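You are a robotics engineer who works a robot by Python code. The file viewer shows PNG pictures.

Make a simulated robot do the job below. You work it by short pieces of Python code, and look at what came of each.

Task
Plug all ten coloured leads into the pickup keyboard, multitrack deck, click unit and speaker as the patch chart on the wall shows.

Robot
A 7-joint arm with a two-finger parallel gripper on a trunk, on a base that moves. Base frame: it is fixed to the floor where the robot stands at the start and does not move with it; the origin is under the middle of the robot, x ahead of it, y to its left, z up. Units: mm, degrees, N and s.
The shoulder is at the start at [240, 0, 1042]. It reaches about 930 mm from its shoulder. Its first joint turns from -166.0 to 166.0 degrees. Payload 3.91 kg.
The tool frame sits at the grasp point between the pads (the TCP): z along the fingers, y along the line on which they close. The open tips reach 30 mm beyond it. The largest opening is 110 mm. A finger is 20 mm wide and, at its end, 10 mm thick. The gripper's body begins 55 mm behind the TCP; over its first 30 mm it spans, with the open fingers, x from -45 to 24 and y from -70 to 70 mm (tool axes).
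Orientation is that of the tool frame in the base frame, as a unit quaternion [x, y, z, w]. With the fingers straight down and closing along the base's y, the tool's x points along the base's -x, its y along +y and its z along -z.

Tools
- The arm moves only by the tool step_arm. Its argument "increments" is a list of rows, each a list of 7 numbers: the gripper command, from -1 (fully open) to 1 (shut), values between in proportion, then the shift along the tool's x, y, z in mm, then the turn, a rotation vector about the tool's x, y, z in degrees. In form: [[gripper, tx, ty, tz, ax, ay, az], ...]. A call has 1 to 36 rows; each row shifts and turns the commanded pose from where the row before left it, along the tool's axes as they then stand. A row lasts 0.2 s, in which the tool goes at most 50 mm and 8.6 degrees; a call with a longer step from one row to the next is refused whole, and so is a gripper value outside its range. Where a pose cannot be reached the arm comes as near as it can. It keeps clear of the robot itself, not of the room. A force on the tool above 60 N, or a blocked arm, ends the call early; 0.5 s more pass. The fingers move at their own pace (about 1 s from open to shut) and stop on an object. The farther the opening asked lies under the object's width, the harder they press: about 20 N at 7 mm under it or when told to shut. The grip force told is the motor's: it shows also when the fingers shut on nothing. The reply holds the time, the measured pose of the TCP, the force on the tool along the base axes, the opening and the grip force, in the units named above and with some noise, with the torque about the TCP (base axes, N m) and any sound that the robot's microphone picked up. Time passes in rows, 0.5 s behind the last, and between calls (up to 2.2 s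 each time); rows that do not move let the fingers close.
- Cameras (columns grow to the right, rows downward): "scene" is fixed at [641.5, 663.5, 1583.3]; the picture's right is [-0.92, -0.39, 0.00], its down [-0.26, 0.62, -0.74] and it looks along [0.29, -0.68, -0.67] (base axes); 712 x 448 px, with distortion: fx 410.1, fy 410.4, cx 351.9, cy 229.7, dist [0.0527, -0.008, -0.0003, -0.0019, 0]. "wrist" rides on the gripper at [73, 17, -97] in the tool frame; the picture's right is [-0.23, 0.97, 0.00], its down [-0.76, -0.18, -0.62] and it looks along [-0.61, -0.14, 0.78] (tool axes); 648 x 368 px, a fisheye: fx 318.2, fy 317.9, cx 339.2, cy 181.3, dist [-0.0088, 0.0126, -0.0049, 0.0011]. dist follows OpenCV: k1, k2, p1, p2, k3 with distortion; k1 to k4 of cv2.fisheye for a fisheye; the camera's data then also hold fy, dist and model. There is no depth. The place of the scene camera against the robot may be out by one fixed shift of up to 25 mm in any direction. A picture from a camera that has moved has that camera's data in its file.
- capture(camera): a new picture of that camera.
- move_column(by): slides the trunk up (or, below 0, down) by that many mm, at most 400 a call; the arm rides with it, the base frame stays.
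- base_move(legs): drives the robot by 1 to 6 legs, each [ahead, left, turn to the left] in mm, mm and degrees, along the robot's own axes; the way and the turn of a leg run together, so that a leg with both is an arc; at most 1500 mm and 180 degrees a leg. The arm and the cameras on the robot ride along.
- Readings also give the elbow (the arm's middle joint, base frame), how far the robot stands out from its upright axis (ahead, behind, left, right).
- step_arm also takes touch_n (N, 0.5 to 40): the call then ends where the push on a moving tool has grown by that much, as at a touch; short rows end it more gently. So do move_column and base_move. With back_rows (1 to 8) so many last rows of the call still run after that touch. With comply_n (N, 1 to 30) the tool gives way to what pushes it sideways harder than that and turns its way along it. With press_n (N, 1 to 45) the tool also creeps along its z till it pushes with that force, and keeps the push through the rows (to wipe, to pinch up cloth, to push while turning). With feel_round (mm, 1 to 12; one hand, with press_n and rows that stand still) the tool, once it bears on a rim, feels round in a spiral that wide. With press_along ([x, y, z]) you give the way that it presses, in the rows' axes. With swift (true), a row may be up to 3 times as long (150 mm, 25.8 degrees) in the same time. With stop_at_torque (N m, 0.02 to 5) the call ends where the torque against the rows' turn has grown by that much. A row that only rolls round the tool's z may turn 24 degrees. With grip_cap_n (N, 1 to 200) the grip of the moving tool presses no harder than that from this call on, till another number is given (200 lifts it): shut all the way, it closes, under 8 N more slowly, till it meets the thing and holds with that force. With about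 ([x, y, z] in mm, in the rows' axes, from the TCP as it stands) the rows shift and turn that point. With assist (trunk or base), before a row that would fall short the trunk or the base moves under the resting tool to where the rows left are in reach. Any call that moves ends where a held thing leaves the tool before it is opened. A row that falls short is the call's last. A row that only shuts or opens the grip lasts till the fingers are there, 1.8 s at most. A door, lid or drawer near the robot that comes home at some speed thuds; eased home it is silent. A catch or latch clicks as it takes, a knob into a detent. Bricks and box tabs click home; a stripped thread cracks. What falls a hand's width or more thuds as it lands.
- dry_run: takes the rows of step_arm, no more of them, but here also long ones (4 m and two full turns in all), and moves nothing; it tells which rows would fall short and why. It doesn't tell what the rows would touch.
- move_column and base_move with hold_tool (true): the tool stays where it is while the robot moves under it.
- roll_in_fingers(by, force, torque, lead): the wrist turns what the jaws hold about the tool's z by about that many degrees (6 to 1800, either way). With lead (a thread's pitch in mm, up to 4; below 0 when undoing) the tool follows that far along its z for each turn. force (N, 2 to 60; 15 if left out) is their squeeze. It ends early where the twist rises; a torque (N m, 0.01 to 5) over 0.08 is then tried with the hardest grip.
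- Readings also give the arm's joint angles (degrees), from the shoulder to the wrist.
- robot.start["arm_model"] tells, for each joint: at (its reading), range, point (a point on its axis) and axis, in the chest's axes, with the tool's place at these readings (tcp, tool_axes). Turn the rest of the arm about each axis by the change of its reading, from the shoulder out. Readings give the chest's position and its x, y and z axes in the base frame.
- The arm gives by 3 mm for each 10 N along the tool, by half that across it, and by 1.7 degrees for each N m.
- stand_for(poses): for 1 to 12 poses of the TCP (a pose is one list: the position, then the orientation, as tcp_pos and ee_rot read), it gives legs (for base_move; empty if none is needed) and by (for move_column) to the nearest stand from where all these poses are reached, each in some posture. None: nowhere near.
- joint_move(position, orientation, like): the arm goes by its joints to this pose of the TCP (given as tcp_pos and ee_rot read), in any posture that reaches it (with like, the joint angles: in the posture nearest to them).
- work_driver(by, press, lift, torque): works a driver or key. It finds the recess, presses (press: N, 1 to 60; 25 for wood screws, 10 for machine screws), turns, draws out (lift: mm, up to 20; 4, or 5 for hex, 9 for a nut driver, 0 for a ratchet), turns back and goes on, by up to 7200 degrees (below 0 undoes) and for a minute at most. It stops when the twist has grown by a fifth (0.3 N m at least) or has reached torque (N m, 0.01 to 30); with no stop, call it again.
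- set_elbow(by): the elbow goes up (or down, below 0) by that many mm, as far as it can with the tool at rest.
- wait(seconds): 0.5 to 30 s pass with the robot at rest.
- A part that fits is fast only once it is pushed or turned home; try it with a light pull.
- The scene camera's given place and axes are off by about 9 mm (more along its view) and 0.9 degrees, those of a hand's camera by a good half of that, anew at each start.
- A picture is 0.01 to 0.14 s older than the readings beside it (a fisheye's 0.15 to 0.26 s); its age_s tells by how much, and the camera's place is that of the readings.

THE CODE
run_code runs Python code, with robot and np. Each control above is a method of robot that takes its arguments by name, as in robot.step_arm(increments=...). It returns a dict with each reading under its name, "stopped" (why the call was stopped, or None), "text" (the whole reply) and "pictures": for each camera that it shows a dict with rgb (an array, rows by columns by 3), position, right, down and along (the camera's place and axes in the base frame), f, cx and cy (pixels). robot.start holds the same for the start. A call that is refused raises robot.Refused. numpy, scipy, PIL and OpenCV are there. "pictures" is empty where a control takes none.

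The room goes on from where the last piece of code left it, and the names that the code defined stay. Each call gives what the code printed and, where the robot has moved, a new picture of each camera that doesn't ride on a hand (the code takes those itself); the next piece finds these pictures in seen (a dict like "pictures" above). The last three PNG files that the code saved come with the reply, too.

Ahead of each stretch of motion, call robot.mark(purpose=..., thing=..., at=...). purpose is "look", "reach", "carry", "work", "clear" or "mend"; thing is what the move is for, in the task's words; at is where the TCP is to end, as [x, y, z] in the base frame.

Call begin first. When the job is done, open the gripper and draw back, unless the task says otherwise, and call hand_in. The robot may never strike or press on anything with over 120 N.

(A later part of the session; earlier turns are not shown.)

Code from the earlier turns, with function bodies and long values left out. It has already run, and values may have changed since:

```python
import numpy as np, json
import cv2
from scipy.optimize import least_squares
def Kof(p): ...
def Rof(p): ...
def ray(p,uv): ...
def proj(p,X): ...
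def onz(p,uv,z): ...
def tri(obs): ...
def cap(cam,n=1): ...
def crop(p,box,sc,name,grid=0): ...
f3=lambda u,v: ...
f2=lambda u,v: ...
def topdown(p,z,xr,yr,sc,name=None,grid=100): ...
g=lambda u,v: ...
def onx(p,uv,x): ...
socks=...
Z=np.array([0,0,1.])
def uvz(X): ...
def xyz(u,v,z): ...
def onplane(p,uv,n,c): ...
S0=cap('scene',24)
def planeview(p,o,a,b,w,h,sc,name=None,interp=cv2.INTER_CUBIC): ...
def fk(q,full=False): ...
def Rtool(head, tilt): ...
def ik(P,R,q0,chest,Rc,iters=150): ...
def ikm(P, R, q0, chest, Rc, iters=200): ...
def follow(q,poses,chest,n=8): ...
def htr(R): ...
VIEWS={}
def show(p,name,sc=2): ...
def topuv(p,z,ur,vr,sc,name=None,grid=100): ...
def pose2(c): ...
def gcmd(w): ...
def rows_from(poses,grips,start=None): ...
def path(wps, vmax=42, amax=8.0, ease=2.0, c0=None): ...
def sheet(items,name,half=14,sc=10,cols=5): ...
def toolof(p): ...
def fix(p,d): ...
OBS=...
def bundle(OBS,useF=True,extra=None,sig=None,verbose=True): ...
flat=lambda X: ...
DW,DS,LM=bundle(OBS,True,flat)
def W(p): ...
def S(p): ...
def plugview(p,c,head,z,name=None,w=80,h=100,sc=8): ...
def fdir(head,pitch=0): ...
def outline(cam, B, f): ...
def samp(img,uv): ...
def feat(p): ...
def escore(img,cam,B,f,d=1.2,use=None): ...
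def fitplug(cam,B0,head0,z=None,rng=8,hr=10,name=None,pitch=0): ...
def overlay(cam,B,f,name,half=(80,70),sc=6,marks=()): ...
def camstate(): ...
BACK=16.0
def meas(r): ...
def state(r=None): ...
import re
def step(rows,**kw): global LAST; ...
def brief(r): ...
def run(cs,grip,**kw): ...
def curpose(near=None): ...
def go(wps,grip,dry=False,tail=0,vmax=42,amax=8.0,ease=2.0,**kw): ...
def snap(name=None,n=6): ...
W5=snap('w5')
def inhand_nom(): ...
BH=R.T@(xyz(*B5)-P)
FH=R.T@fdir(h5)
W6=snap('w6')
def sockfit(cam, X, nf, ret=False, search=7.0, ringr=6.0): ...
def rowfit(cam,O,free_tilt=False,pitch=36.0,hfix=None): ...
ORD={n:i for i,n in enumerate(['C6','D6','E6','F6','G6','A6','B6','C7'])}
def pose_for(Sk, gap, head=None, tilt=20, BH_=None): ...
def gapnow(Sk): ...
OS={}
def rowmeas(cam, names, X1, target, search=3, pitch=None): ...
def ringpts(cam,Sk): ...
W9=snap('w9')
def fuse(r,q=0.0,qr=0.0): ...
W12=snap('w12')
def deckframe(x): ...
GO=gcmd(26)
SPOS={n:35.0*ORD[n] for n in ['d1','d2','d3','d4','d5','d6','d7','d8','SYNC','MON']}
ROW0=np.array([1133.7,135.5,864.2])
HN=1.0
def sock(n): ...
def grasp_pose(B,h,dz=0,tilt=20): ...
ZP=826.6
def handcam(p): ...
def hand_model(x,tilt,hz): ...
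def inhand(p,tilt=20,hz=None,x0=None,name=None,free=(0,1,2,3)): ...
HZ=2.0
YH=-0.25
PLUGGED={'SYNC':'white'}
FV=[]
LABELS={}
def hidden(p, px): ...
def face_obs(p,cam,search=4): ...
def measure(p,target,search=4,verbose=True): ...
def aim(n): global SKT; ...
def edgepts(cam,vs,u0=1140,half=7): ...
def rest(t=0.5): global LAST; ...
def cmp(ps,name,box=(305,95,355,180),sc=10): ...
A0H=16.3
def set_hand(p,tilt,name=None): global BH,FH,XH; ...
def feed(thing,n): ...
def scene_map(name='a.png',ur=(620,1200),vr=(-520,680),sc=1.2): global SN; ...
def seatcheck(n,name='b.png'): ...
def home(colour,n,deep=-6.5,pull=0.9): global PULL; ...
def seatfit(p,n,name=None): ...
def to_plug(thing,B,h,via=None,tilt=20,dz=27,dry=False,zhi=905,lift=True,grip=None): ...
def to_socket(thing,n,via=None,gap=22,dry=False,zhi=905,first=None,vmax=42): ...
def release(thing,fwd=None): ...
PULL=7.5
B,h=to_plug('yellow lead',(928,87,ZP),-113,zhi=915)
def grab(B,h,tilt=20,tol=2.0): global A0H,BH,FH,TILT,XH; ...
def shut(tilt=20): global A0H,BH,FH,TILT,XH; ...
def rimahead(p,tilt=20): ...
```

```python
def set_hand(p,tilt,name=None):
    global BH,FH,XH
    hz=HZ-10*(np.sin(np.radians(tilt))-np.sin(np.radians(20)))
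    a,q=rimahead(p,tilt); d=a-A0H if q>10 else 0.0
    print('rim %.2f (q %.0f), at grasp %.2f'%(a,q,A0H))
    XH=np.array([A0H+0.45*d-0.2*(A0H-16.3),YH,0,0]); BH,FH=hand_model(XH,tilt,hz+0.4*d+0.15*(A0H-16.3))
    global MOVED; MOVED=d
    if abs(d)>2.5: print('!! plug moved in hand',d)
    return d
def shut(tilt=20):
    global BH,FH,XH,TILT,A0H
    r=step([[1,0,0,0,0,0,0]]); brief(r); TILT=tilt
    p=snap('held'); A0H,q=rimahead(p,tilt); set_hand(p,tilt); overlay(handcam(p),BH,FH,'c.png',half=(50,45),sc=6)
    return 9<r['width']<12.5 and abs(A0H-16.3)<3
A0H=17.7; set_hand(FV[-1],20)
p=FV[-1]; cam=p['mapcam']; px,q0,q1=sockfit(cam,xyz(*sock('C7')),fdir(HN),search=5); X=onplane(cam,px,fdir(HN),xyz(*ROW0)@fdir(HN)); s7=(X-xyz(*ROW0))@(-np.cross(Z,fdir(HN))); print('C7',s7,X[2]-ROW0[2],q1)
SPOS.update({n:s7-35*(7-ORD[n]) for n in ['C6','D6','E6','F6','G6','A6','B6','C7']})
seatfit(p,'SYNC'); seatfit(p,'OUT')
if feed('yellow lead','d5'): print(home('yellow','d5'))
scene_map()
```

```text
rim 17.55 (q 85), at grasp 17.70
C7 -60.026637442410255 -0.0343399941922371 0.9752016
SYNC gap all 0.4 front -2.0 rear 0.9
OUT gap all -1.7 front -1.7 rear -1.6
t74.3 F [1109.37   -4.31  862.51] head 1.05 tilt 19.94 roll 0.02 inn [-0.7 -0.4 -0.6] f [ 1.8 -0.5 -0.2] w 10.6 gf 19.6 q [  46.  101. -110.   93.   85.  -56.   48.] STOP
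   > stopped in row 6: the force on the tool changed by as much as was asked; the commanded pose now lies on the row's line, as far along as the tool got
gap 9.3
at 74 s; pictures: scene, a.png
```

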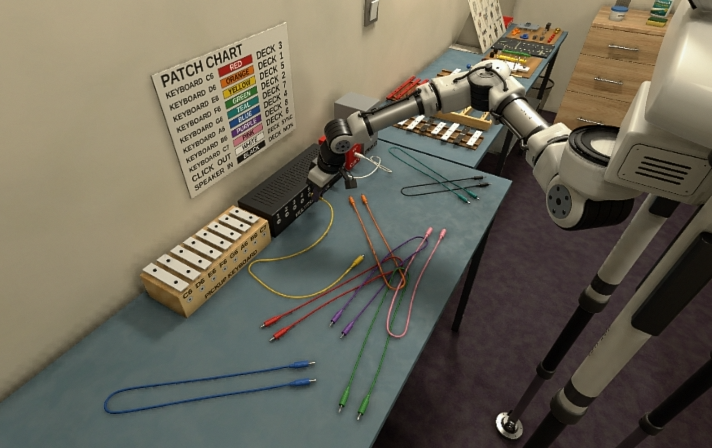

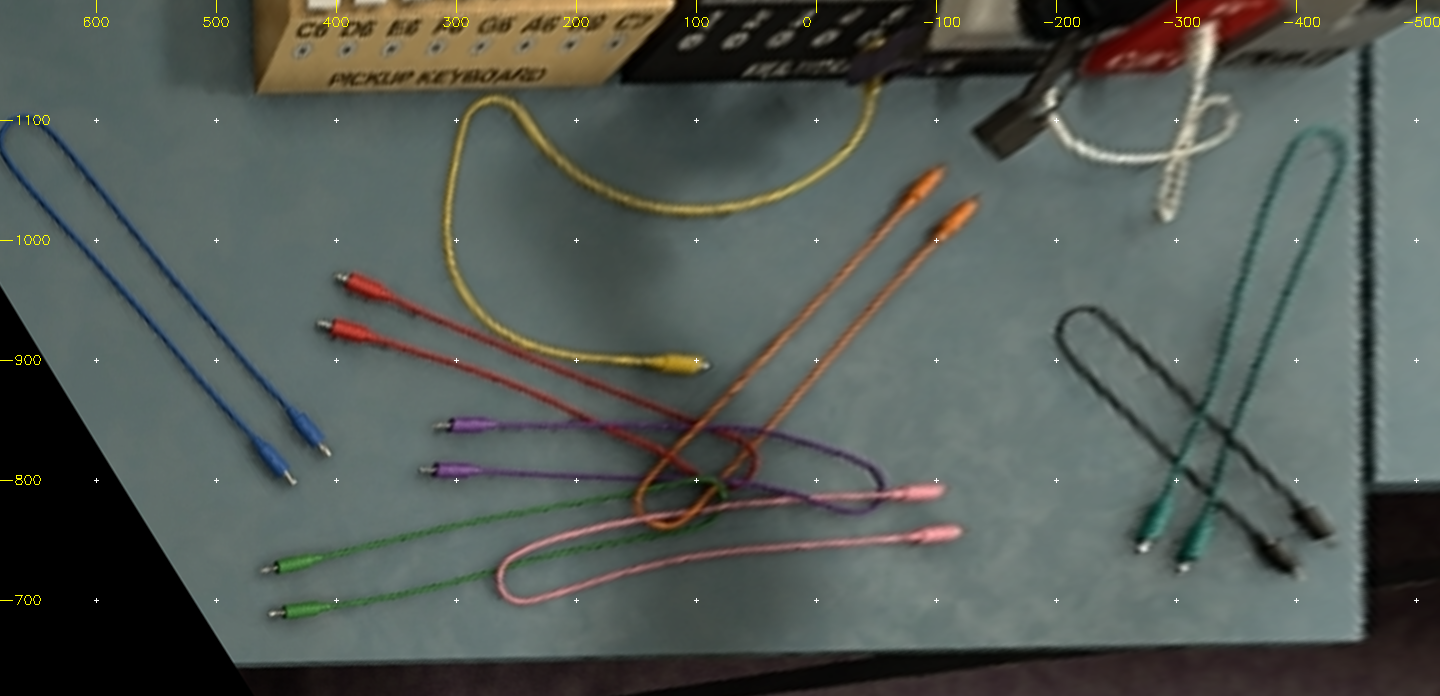

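```python
def feed(thing,n):
    robot.mark(purpose='work',thing='%s into %s'%(thing,n),at=list(pose2(pose_for(SKT,0,tilt=TILT))[0]))
    g0=gapnow(SKT); k=int(np.ceil((g0-10)/2.2)); gs=np.linspace(g0,10,k+1)[1:]
    r=run([pose_for(SKT,gp,tilt=TILT) for gp in gs],1,touch_n=5.0)
    f=uvz(np.array(r['wrist_force'])); print('gap %.1f'%gapnow(SKT))
    return (not r['stopped'] or gapnow(SKT)<11.5) and f[0]>-5
def home(colour,n,deep=-6.5,pull=0.9):
    global PULL
    gs=[x for x in (8,5.5,3,.7,-1.4,-3.3,-5) if x<gapnow(SKT)-.8]+[deep,deep,deep,deep+3,deep+5.8,pull,pull,pull]
    r=run([pose_for(SKT,gp,tilt=TILT) for gp in gs],1,touch_n=20.0)
    m=re.search(r'mean force: \[(.*?)\]',r['text']); f=uvz(np.array([float(x) for x in m.group(1).split(',')])) if m else uvz(np.array(r['wrist_force']))
    PULL=f[0]; d=seatcheck(n); print('pull %.1f'%PULL)
    ok='snap' in r['text'] and d[0]<0.9 and not r['stopped']
    if ok: PLUGGED[n]=colour
    return ok
print(home('yellow','d5'))
SN=S(cap('scene',6)); B,h=fitplug(SN,(896,100),-93,rng=6)
```

```text
t77.5 F [1117.52   -3.91  862.38] head 1.00 tilt 20.02 roll -0.01 inn [-0.6  0.6 -1.8] f [ 3.9 -0.9 -0.1] w 10.6 gf 20.2 q [  46.  100. -109.   91.   84.  -56.   48.] 
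   > mean force: [3.47, -1.15, -0.73]
   > heard: snap
socket - barrel front [-0.85 -0.    0.11] sd [0.04 0.03 0.03]
pull 3.6
True
plug front [893.57 103.95 826.6 ] head -94.8 score 6.52
at 78 s; pictures: scene, b.png
```

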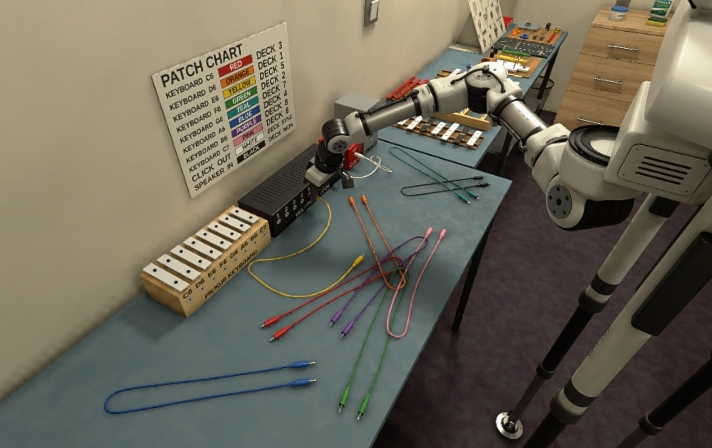

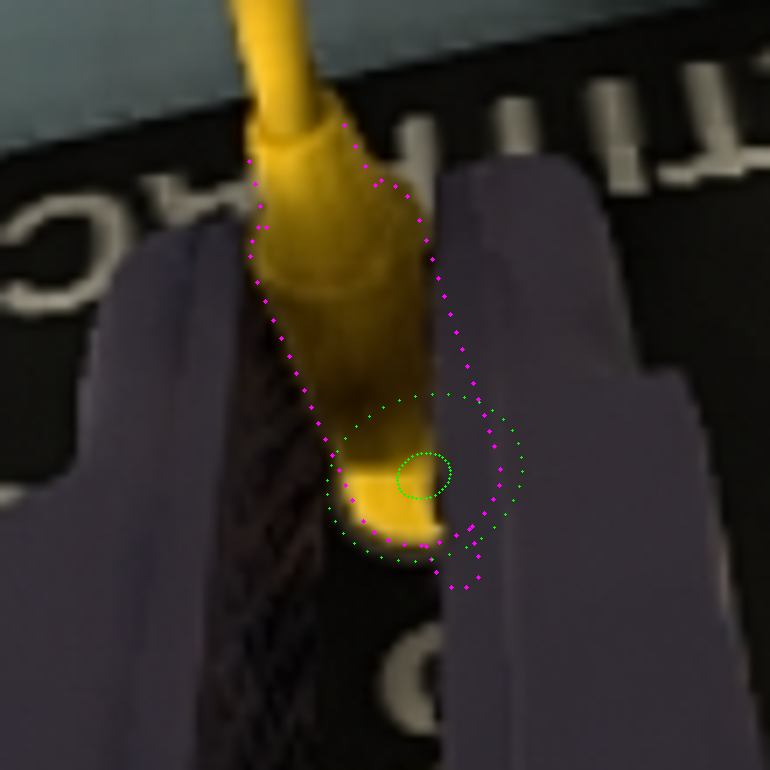

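```python
DROW=-np.cross(Z,fdir(HN)); LDEP=0.5; LSC=4
def labcentre(n): return xyz(*sock(n))+Z*18.5+fdir(HN)*LDEP
def labvisible(p,cam,n,hw=15,hh=9):
    c=labcentre(n)
    for a,b in ((-1,-1),(1,-1),(-1,1),(1,1),(0,0)):
        px=proj(cam,c+DROW*a*(hw-3)+Z*b*hh)
        if not(4<px[0]<644 and 4<px[1]<364) or hidden2(p,px): return False
    return np.linalg.norm(c-cam['position'])<300
def hidden2(p,px):
    u,v=px; w=p.get('width',10)/2; hc=handcam(p)
    if v>np.interp(u,[110,135,300,540,575,576],[330,264,250,204,270,400])-1 and u>110: return True
    for sg in (-1,1):
        pts=np.array([[x,sg*y,z] for x in (-10,10) for y,z in ((w,30),(w+10,30),(w+14,5),(w+16,-45),(w,-45))])
        if cv2.pointPolygonTest(cv2.convexHull(proj(hc,pts).astype(np.float32)),(float(u),float(v)),True)>-1: return True
    return False
def labpatch(cam,n,hw,hh,c=None):
    c=labcentre(n) if c is None else c
    im=planeview(cam,c-DROW*hw+Z*hh,DROW,-Z,2*hw,2*hh,LSC).astype(np.float32)
    return im@np.array([.299,.587,.114],np.float32)
def learn_labels(p):
    cam=p['mapcam']
    for n in SPOS:
        if labvisible(p,cam,n):
            d=np.linalg.norm(labcentre(n)-cam['position'])
            if n not in LABELS or d<LABELS[n][1]-8: LABELS[n]=(labpatch(cam,n,15,9),d)
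def label_obs(p,cam,search=4,verbose=False):
    O=[]
    for n,(tp,_) in LABELS.items():
        if not labvisible(p,cam,n): continue
        im=labpatch(cam,n,15+search,9+search); m=cv2.matchTemplate(im,tp,cv2.TM_CCOEFF_NORMED); j,i=np.unravel_index(m.argmax(),m.shape)
        if m.max()<0.9 or not(0<i<m.shape[1]-1 and 0<j<m.shape[0]-1): continue
        di=.5*(m[j,i-1]-m[j,i+1])/(m[j,i-1]-2*m[j,i]+m[j,i+1]); dj=.5*(m[j-1,i]-m[j+1,i])/(m[j-1,i]-2*m[j,i]+m[j+1,i])
        ds,dz=(i+di)/LSC-search,-((j+dj)/LSC-search)
        if verbose: print('   L',n,'%.2f %.2f q%.2f'%(ds,dz,m.max()),'lat %.0f'%((labcentre(n)-cam['position'])@DROW))
        O.append(('L'+n,labcentre(n),proj(cam,labcentre(n)+DROW*ds+Z*dz),0.15))
    return O
PK=dict(PLUGGED); PLUGGED.clear(); PLUGGED['SYNC']='w'; measure(W9,'SYNC'); PLUGGED.update(PK)
learn_labels(FV[2]); print(list(LABELS))
for p in (W9,FV[1]): label_obs(p,p['mapcam'],verbose=True); print()
release('yellow lead')
B,h=to_plug('yellow lead',B,h,zhi=900)
```

```text
face d4:0.3 d5:0.3 d6:0.3 d7:0.2 d8:0.0 OUT:0.2 IN:0.2 | shift [-0.5   0.08  0.17] turn [-0.14 -0.    0.13] sd [0.04 0.03 0.03]
['d1', 'd2', 'd3', 'd4', 'd7', 'd8', 'SYNC', 'MON']
   L d4 -0.29 -0.00 q0.98 lat -154
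   L d7 -0.23 -0.10 q0.97 lat -49
   L d8 -0.30 -0.09 q0.97 lat -14

   L d8 -0.42 -0.04 q0.99 lat -133
   L SYNC -0.39 -0.03 q0.98 lat -98
   L MON -0.39 -0.08 q0.92 lat -63

t78.4 F [1118.86   -4.03  861.94] head 1.02 tilt 19.94 roll -0.12 inn [-0.1 -0.3 -1.6] f [-0.9  0.4 -0.9] w 25.7 gf 0.1 q [  45.  100. -109.   90.   85.  -57.   48.] 
15 rows; dry: every row is in reach
t82.2 F [895.21 120.06 851.63] head -94.83 tilt 20.09 roll -0.13 inn [0.6 0.3 0.5] f [ 0.2  0.4 -0.9] w 25.7 gf 0.1 q [  18.  121. -128.  113.  108.  -66.  171.] 
   > mean force: [-0.37, 0.14, -0.62]
plug front [896.31  97.01 826.6 ] head -92.4 score 6.67
at 82 s; pictures: scene, a.png, b.png
```

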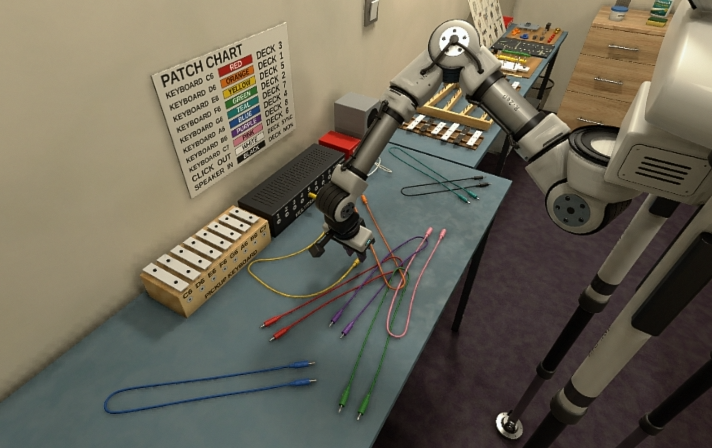

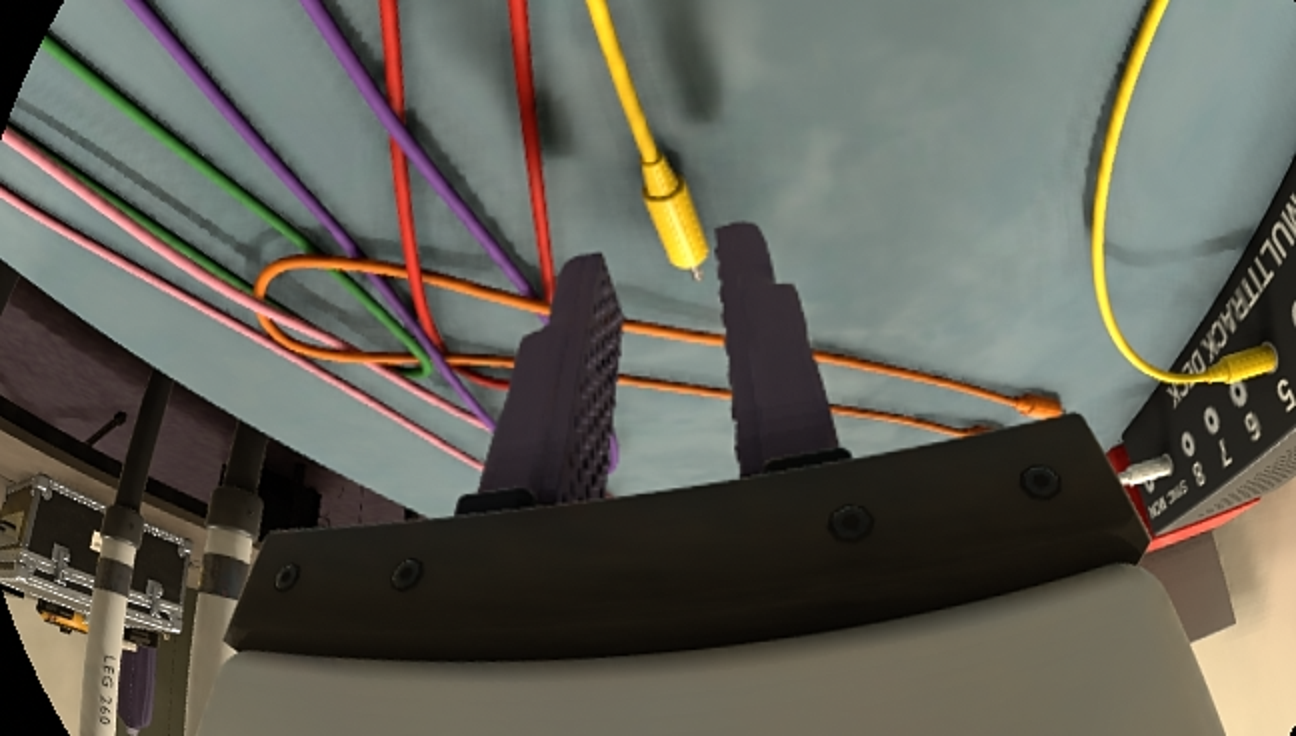

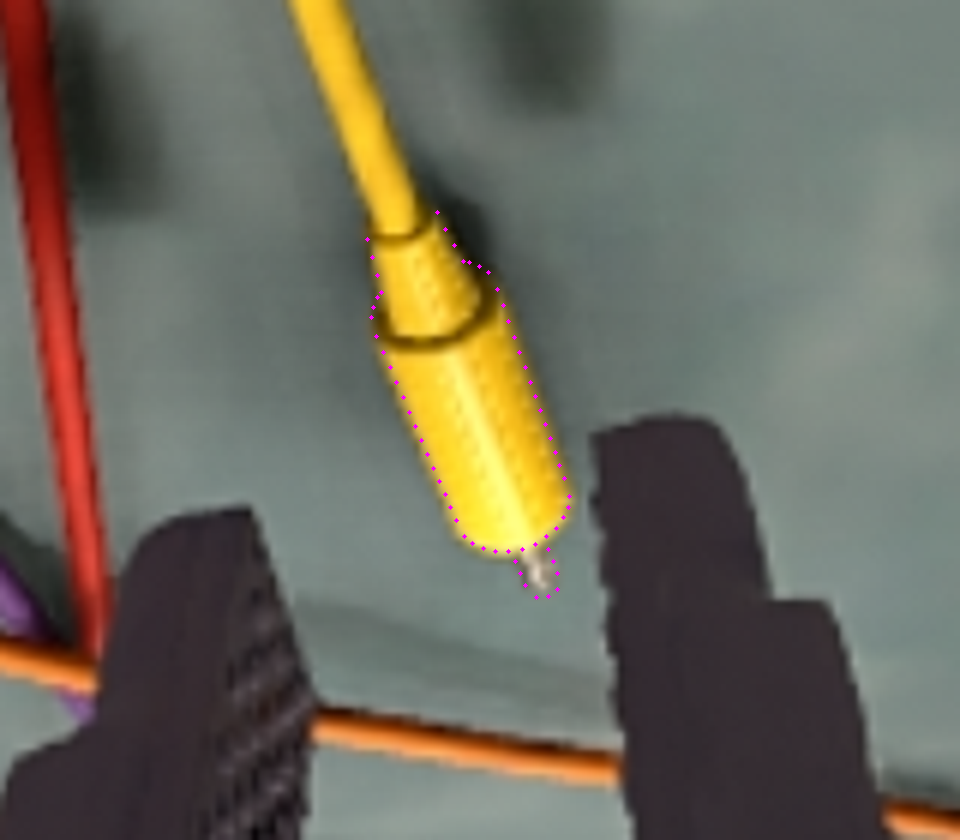

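```python
LDEP=0.25; LABELS.clear()
for p in (FV[2],W9,FV[1]): learn_labels(p)
print(list(LABELS))
def aim(n):
    global SKT
    p=snap(); FV.append(p); p['plugged']=dict(PLUGGED); show(p,'a.png'); set_hand(p,TILT)
    SKT,sd=measure(p,n); P,R=state(); d=SKT-uvz(P+R@BH+14*R@FH); print(n,'- tip',d)
    if sd[:3].max()<0.12: learn_labels(p)
    overlay(W(p),P+R@BH,R@FH,'b.png',half=(55,55),sc=7,marks=ringpts(W(p),SKT))
    return sd[:3].max()<0.4 and abs(MOVED)<2.5 and 3<d[0]<13 and abs(d[1])<4 and abs(d[2])<4
if grab(B,h):
    print(to_socket('yellow lead','E6',via=[(965,200,925,-60,20),(1030,320,915,-18,20)]))
scene_map('c.png')
```

```text
['d1', 'd2', 'd3', 'd4', 'd7', 'd8', 'SYNC', 'MON', 'd5', 'd6', 'OUT', 'IN']
t85.1 F [897.03 112.96 823.63] head -92.38 tilt 20.06 roll -0.10 inn [ 0.3 -0.   0. ] f [0.7 0.  0.9] w 25.8 gf 0.1 q [  22.  114. -126.  113.  100.  -70.  172.] STOP
   > stopped in row 12: the force on the tool changed by as much as was asked; the commanded pose now lies on the row's line, as far along as the tool got
t85.9 F [897.06 112.95 823.61] head -92.38 tilt 20.09 roll -0.15 inn [ 0.2  0.  -0.1] f [-0.6  0.   0.6] w 10.5 gf 20.5 q [  22.  114. -126.  113.  100.  -70.  172.] 
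   > mean force: [0.05, 0.16, -0.04]
rim 16.60 (q 44), at grasp 16.60
15 rows; dry: every row is in reach
t89.8 F [1091.71  369.49  863.43] head 1.07 tilt 20.10 roll 0.06 inn [ 0.8 -0.9  1.7] f [-0.1  0.3  0.8] w 10.5 gf 19.6 q [   0.   96. -108.   70.   82.  -68.   73.] 
   > mean force: [0.26, 0.05, 0.0]
rim 16.35 (q 62), at grasp 16.60
face d1:0.6 C6:0.9 D6:1.2 G6:0.9 A6:0.6 B6:0.6 C7:0.4 | shift [-0.94  0.1  -0.08] turn [-0.02 -0.   -0.05] sd [0.08 0.03 0.05]
E6 - tip [ 6.52  0.79 -1.31]
True
at 90 s; pictures: scene, a.png, b.png, c.png
```

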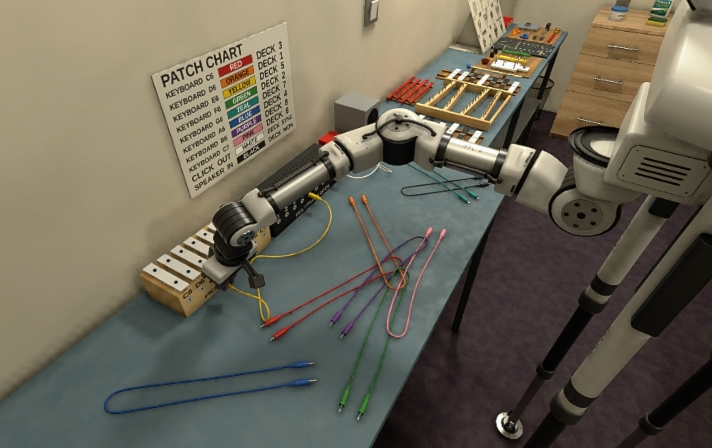

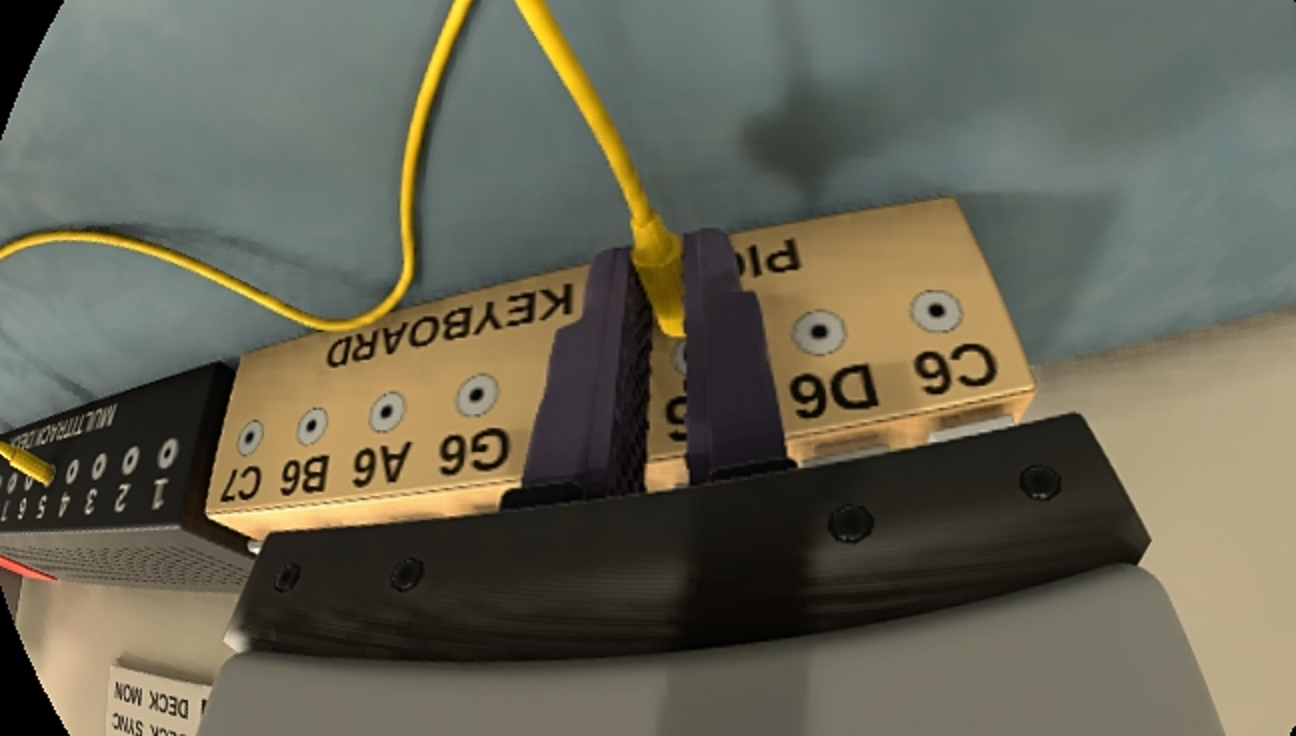

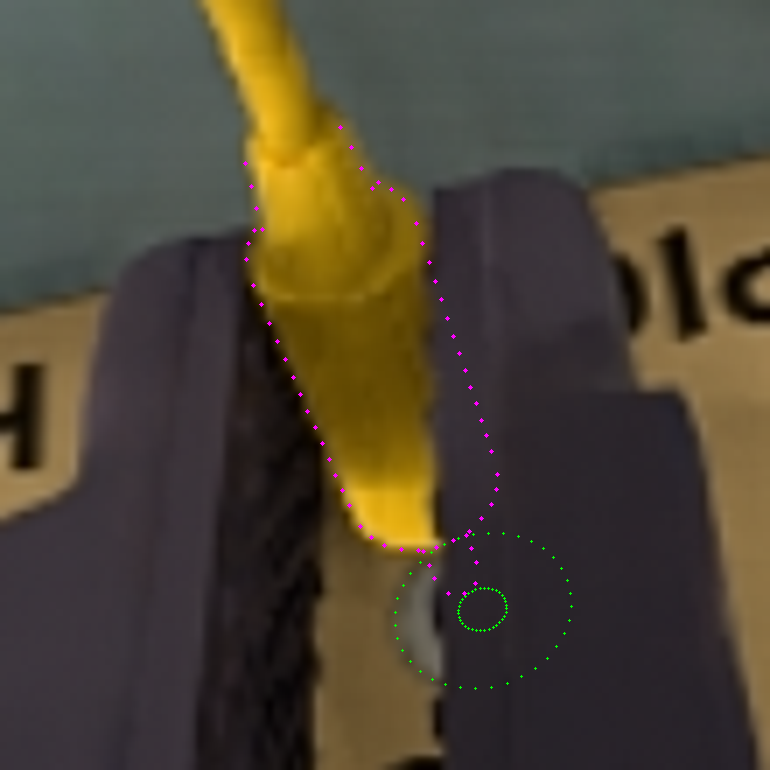

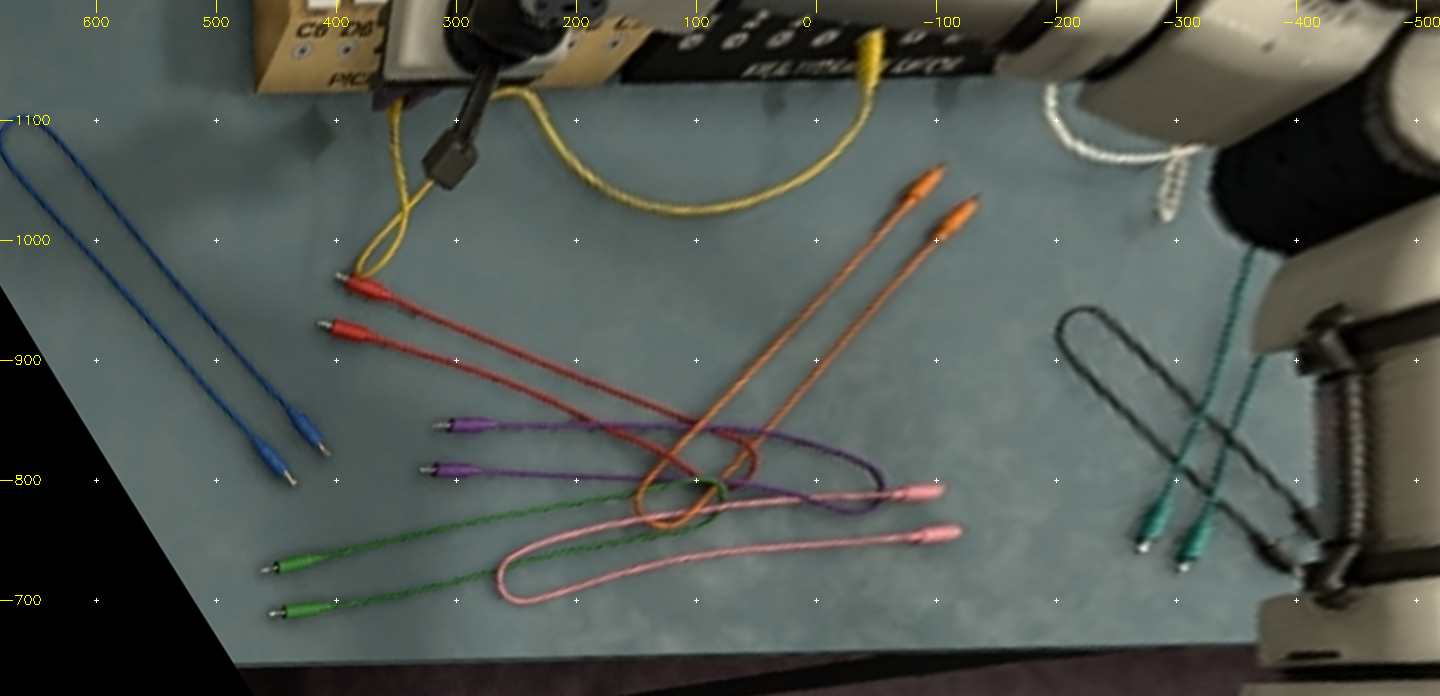

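```python
def plug_in(colour,n):
    ok=feed(colour+' lead',n) and home(colour,n); print('SEATED' if ok else '!! not seated',colour,n); return ok
plug_in('yellow','E6')
# scene camera from the mapped sockets and the plugs measured by the hand camera
pts=[(xyz(*sock(n)),np.array(g(*socks[n])) if n[0]=='d' or n in('SYNC','MON','OUT','IN') else OS[n]) for n in socks if n!='IN']
pts+=[(xyz(931.1,84.9,ZP)+12.5*fdir(-115),np.array(OBS['yeA']['s'])),(xyz(868.1,-183.7,ZP)+12.5*fdir(143.6),np.array(OBS['whB']['s'])),(xyz(889.6,-152.4,ZP)+12.5*fdir(143.9),np.array(OBS['whA']['s'])),(xyz(751,-274.6,ZP)+12.5*fdir(156.8),np.array(OBS['teA']['s']))]
Xs=np.array([a for a,b in pts]); Us=np.array([b for a,b in pts])
sol=least_squares(lambda d:np.r_[((proj(fix(S0,d),Xs)-Us)/.3).ravel(),d[:3]/15,d[3:]/1],DS,loss='soft_l1'); print(DS,sol.x,np.abs(sol.fun[:-6]*.3).mean()); print((sol.fun[-14:-6]*.3).round(1))
DS=sol.x; scene_map()
```

```text
t91.2 F [1102.2   370.62  862.18] head 0.99 tilt 20.00 roll -0.01 inn [-0.1  0.7  0. ] f [-2.1 -0.8 -0.2] w 10.5 gf 19.8 q [  -1.   95. -108.   68.   82.  -68.   71.] 
gap 10.0
t94.4 F [1111.22  370.63  862.19] head 1.00 tilt 20.04 roll 0.01 inn [-0.6  0.4  0.1] f [3.3 0.3 0.6] w 10.5 gf 20.4 q [  -1.   94. -107.   65.   82.  -68.   69.] 
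   > mean force: [2.41, -0.59, 1.35]
   > heard: snap
socket - barrel front [-0.2   0.02 -0.27] sd [0.06 0.03 0.04]
pull 2.5
SEATED yellow E6
[10.61  3.37 -0.25  0.57 -0.35 -1.11] [ 13.39 -13.81   0.25  -0.24  -0.45  -1.16] 0.1322129546322799
[ 0.2 -0.3  0.2  0.  -0.1 -0.   0.7  0.3]
at 94 s; pictures: scene, b.png, a.png
```

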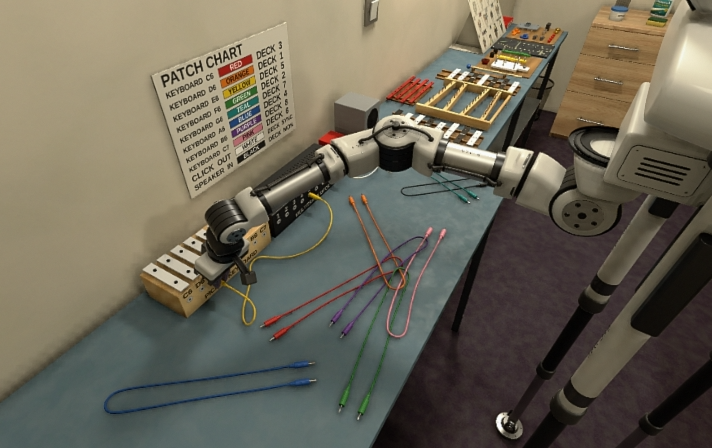

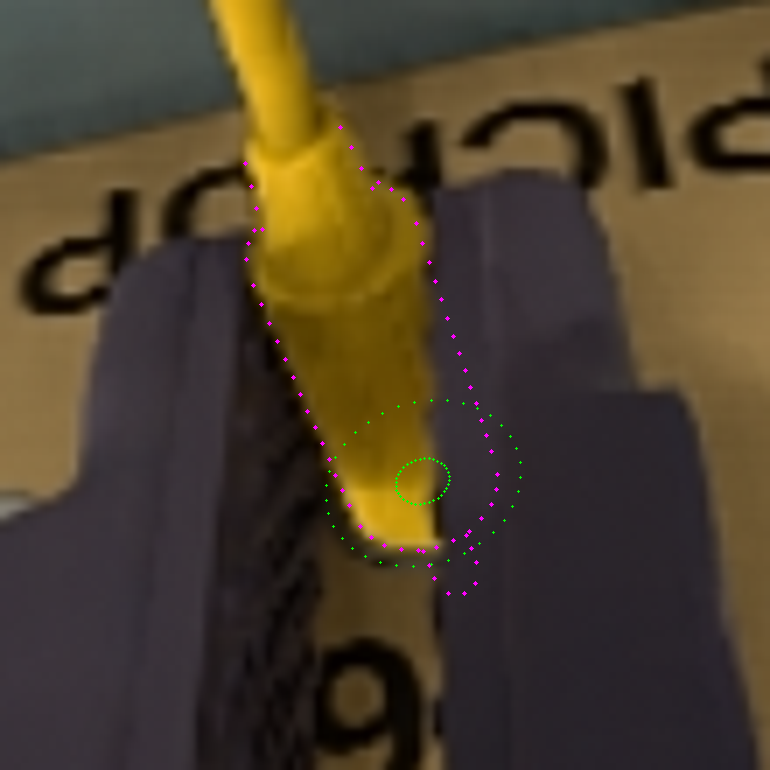

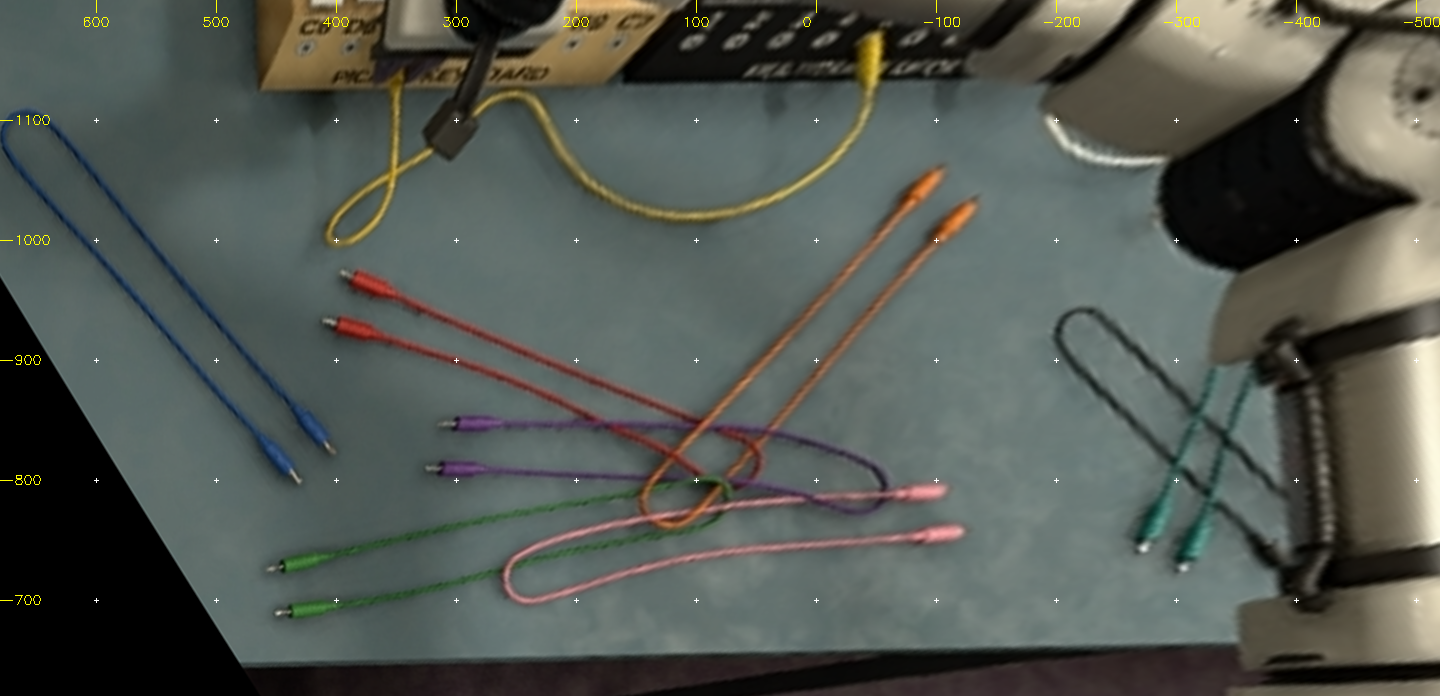

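```python
B,h=fitplug(SN,(967,386),66,rng=6)
release('yellow lead')
B,h=to_plug('red lead',B,h,zhi=900)
```

```text
plug front [968.49 386.38 826.6 ] head 65.9 score 8.18
t95.3 F [1112.24  370.85  862.2 ] head 1.03 tilt 20.02 roll -0.03 inn [0.2 0.7 0. ] f [0.  0.6 0.5] w 25.5 gf 0.0 q [  -2.   94. -107.   64.   82.  -69.   68.] 
11 rows; dry: every row is in reach
t98.2 F [962.27 371.5  851.29] head 65.81 tilt 20.13 roll -0.12 inn [ 0.4 -0.6 -0.1] f [ 1.   0.3 -0.1] w 25.5 gf 0.0 q [  16.   95. -104.   99.   86.  -56.   19.] 
   > mean force: [-0.4, 0.04, 0.13]
plug front [968.91 386.34 826.6 ] head 67.2 score 8.30
at 98 s; pictures: scene, a.png, b.png
```

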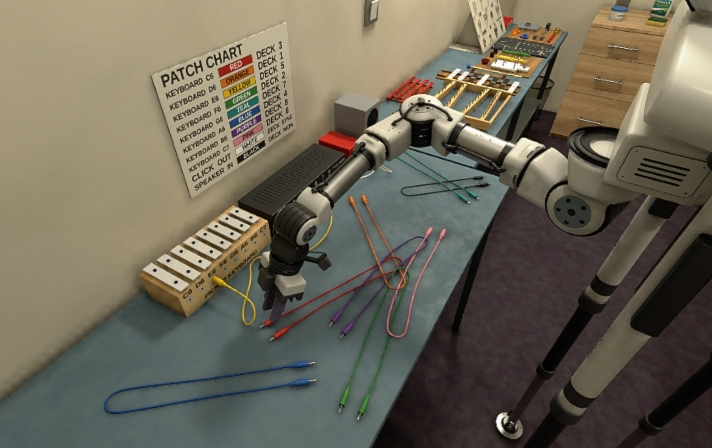

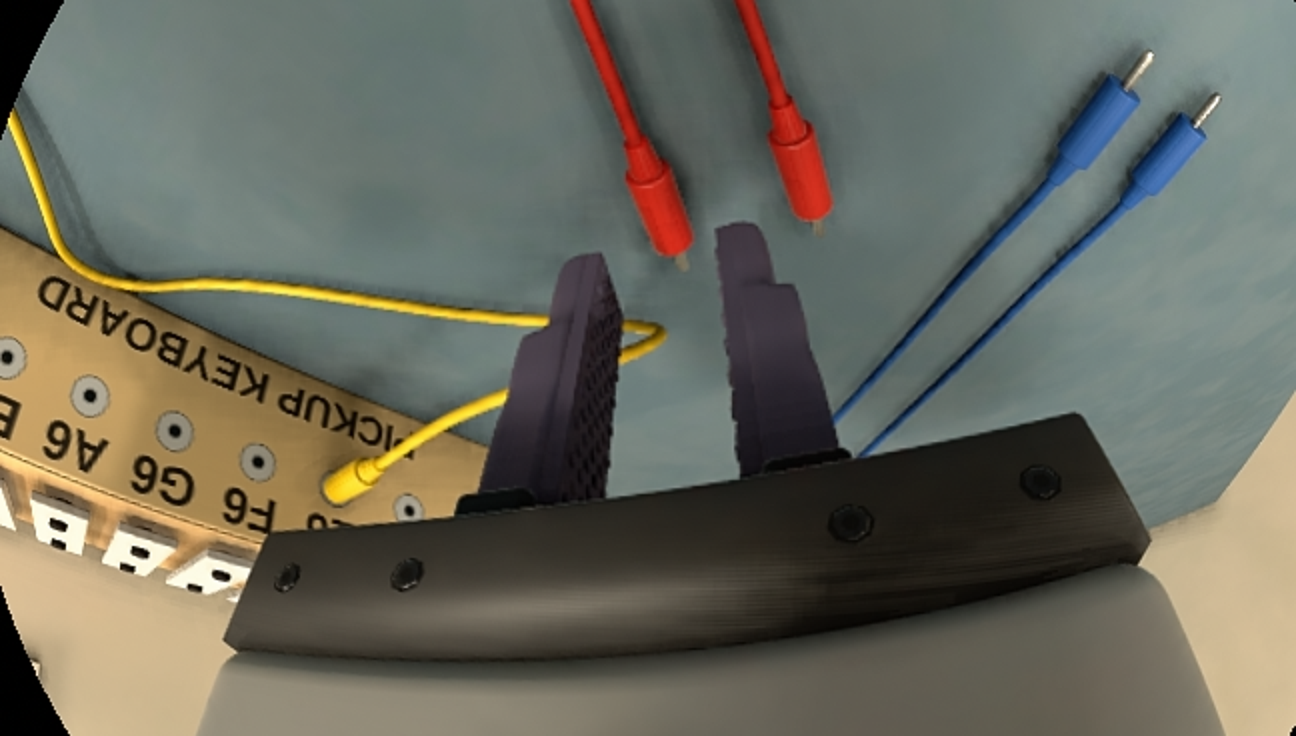

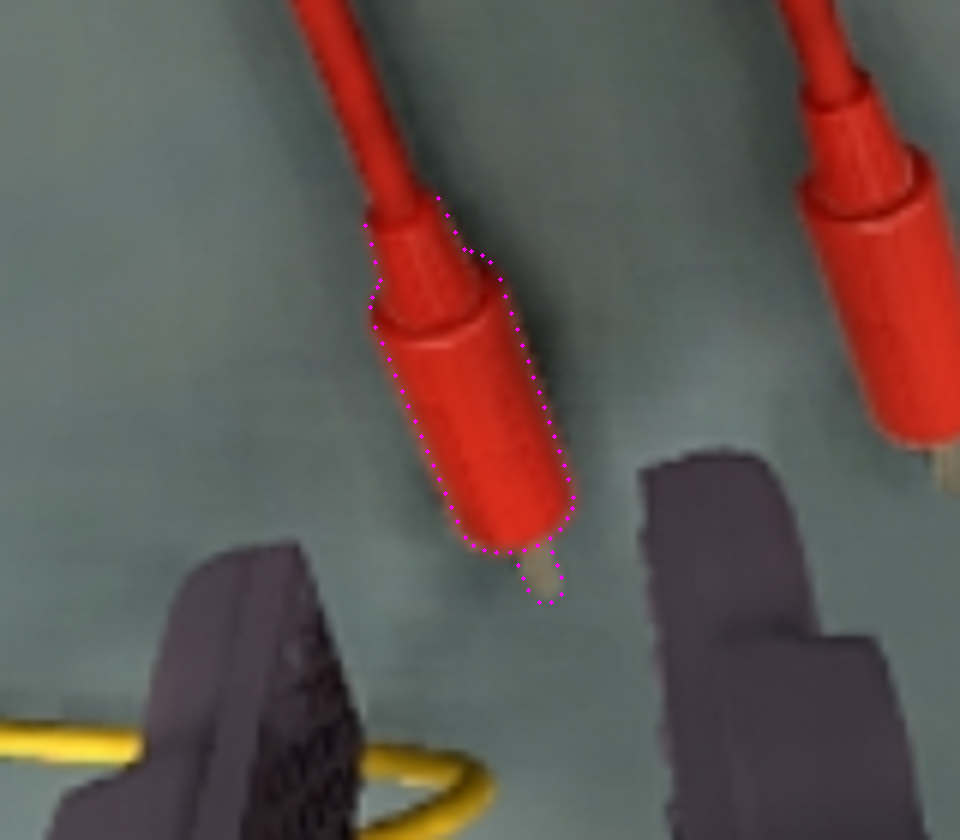

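```python
def rimahead(p,tilt=20):
    hz=HZ-10*(np.sin(np.radians(tilt))-np.sin(np.radians(20))); hc=handcam(p)
    Y=np.ascontiguousarray(p['rgb'].astype(np.float32)*np.array([.55,.7,.35],np.float32))
    w=max(p.get('width',10.4),10.4)/2+.2; e0,e1=proj(hc,np.array([[10,w,30],[10,w,-10.]]))
    As=np.arange(11,22,.05); E=[]
    for a in As:
        b,f=hand_model(np.array([a,YH,0,0]),tilt,hz); uv,n,tag=outline(hc,b,f)
        lim=e0[0]+(uv[:,1]-e0[1])*(e1[0]-e0[0])/(e1[1]-e0[1]); m=(tag==3)&(uv[:,0]<lim-2.0)&(n[:,1]>.75)
        E.append(np.linalg.norm(samp(Y,uv[m]+.7*n[m])-samp(Y,uv[m]-.7*n[m]),axis=1).mean())
    E=cv2.GaussianBlur(np.array(E)[None],(0,0),5)[0]; return As[E.argmax()],E.max()
print([np.round(rimahead(p),1) for p in (W5,W9,FV[1],FV[2],FV[3],VIEWS['held'])])
if grab(B,h):
    ok=to_socket('red lead','d3',via=[(1012,235,890,36,20)]); print(ok)
scene_map('c.png')
```

```text
[array([16.4, 34.7]), array([16.3, 93.2]), array([18.6, 96.8]), array([17.6, 84.1]), array([16.4, 60.5]), array([16.6, 46.5])]
t101.0 F [962.39 372.13 823.37] head 67.23 tilt 19.97 roll 0.01 inn [-0.9  1.6  0. ] f [-0.3  1.3 -0.4] w 25.5 gf 0.0 q [  15.   92. -106.   97.   84.  -55.   16.] STOP
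   > stopped in row 11: the force on the tool changed by as much as was asked; the commanded pose now lies on the row's line, as far along as the tool got
t101.8 F [962.23 372.39 823.36] head 67.24 tilt 19.95 roll 0.01 inn [-0.6  1.  -0. ] f [0.6 0.1 0.1] w 10.9 gf 19.6 q [  15.   92. -106.   97.   84.  -55.   16.] 
   > mean force: [-0.14, -0.18, -0.01]
rim 15.15 (q 18), at grasp 15.15
12 rows; dry: every row is in reach
t105.0 F [1097.13   65.2   861.58] head 1.13 tilt 20.01 roll -0.04 inn [-0.6  0.1 -1.2] f [ 0.4  0.5 -0.3] w 10.9 gf 20.1 q [  41.   98. -108.   96.   79.  -60.   58.] 
   > mean force: [0.33, -0.07, -0.21]
rim 16.20 (q 43), at grasp 15.15
face d1:0.8 d2:0.4 d6:0.9 d7:0.5 d8:0.6 MON:0.5 A6:0.2 B6:0.2 C7:0.5 Ld1:0.6 Ld7:0.9 Ld8:0.3 LSYNC:0.5 Ld5:0.6 Ld6:0.8 LB6:0.2 LC7:0.6 | shift [-0.71  0.54 -0.39] turn [ 0.02 -0.01  0.02] sd [0.03 0.03 0.02]
d3 - tip [ 7.23  0.51 -0.03]
True
at 105 s; pictures: scene, a.png, b.png, c.png
```

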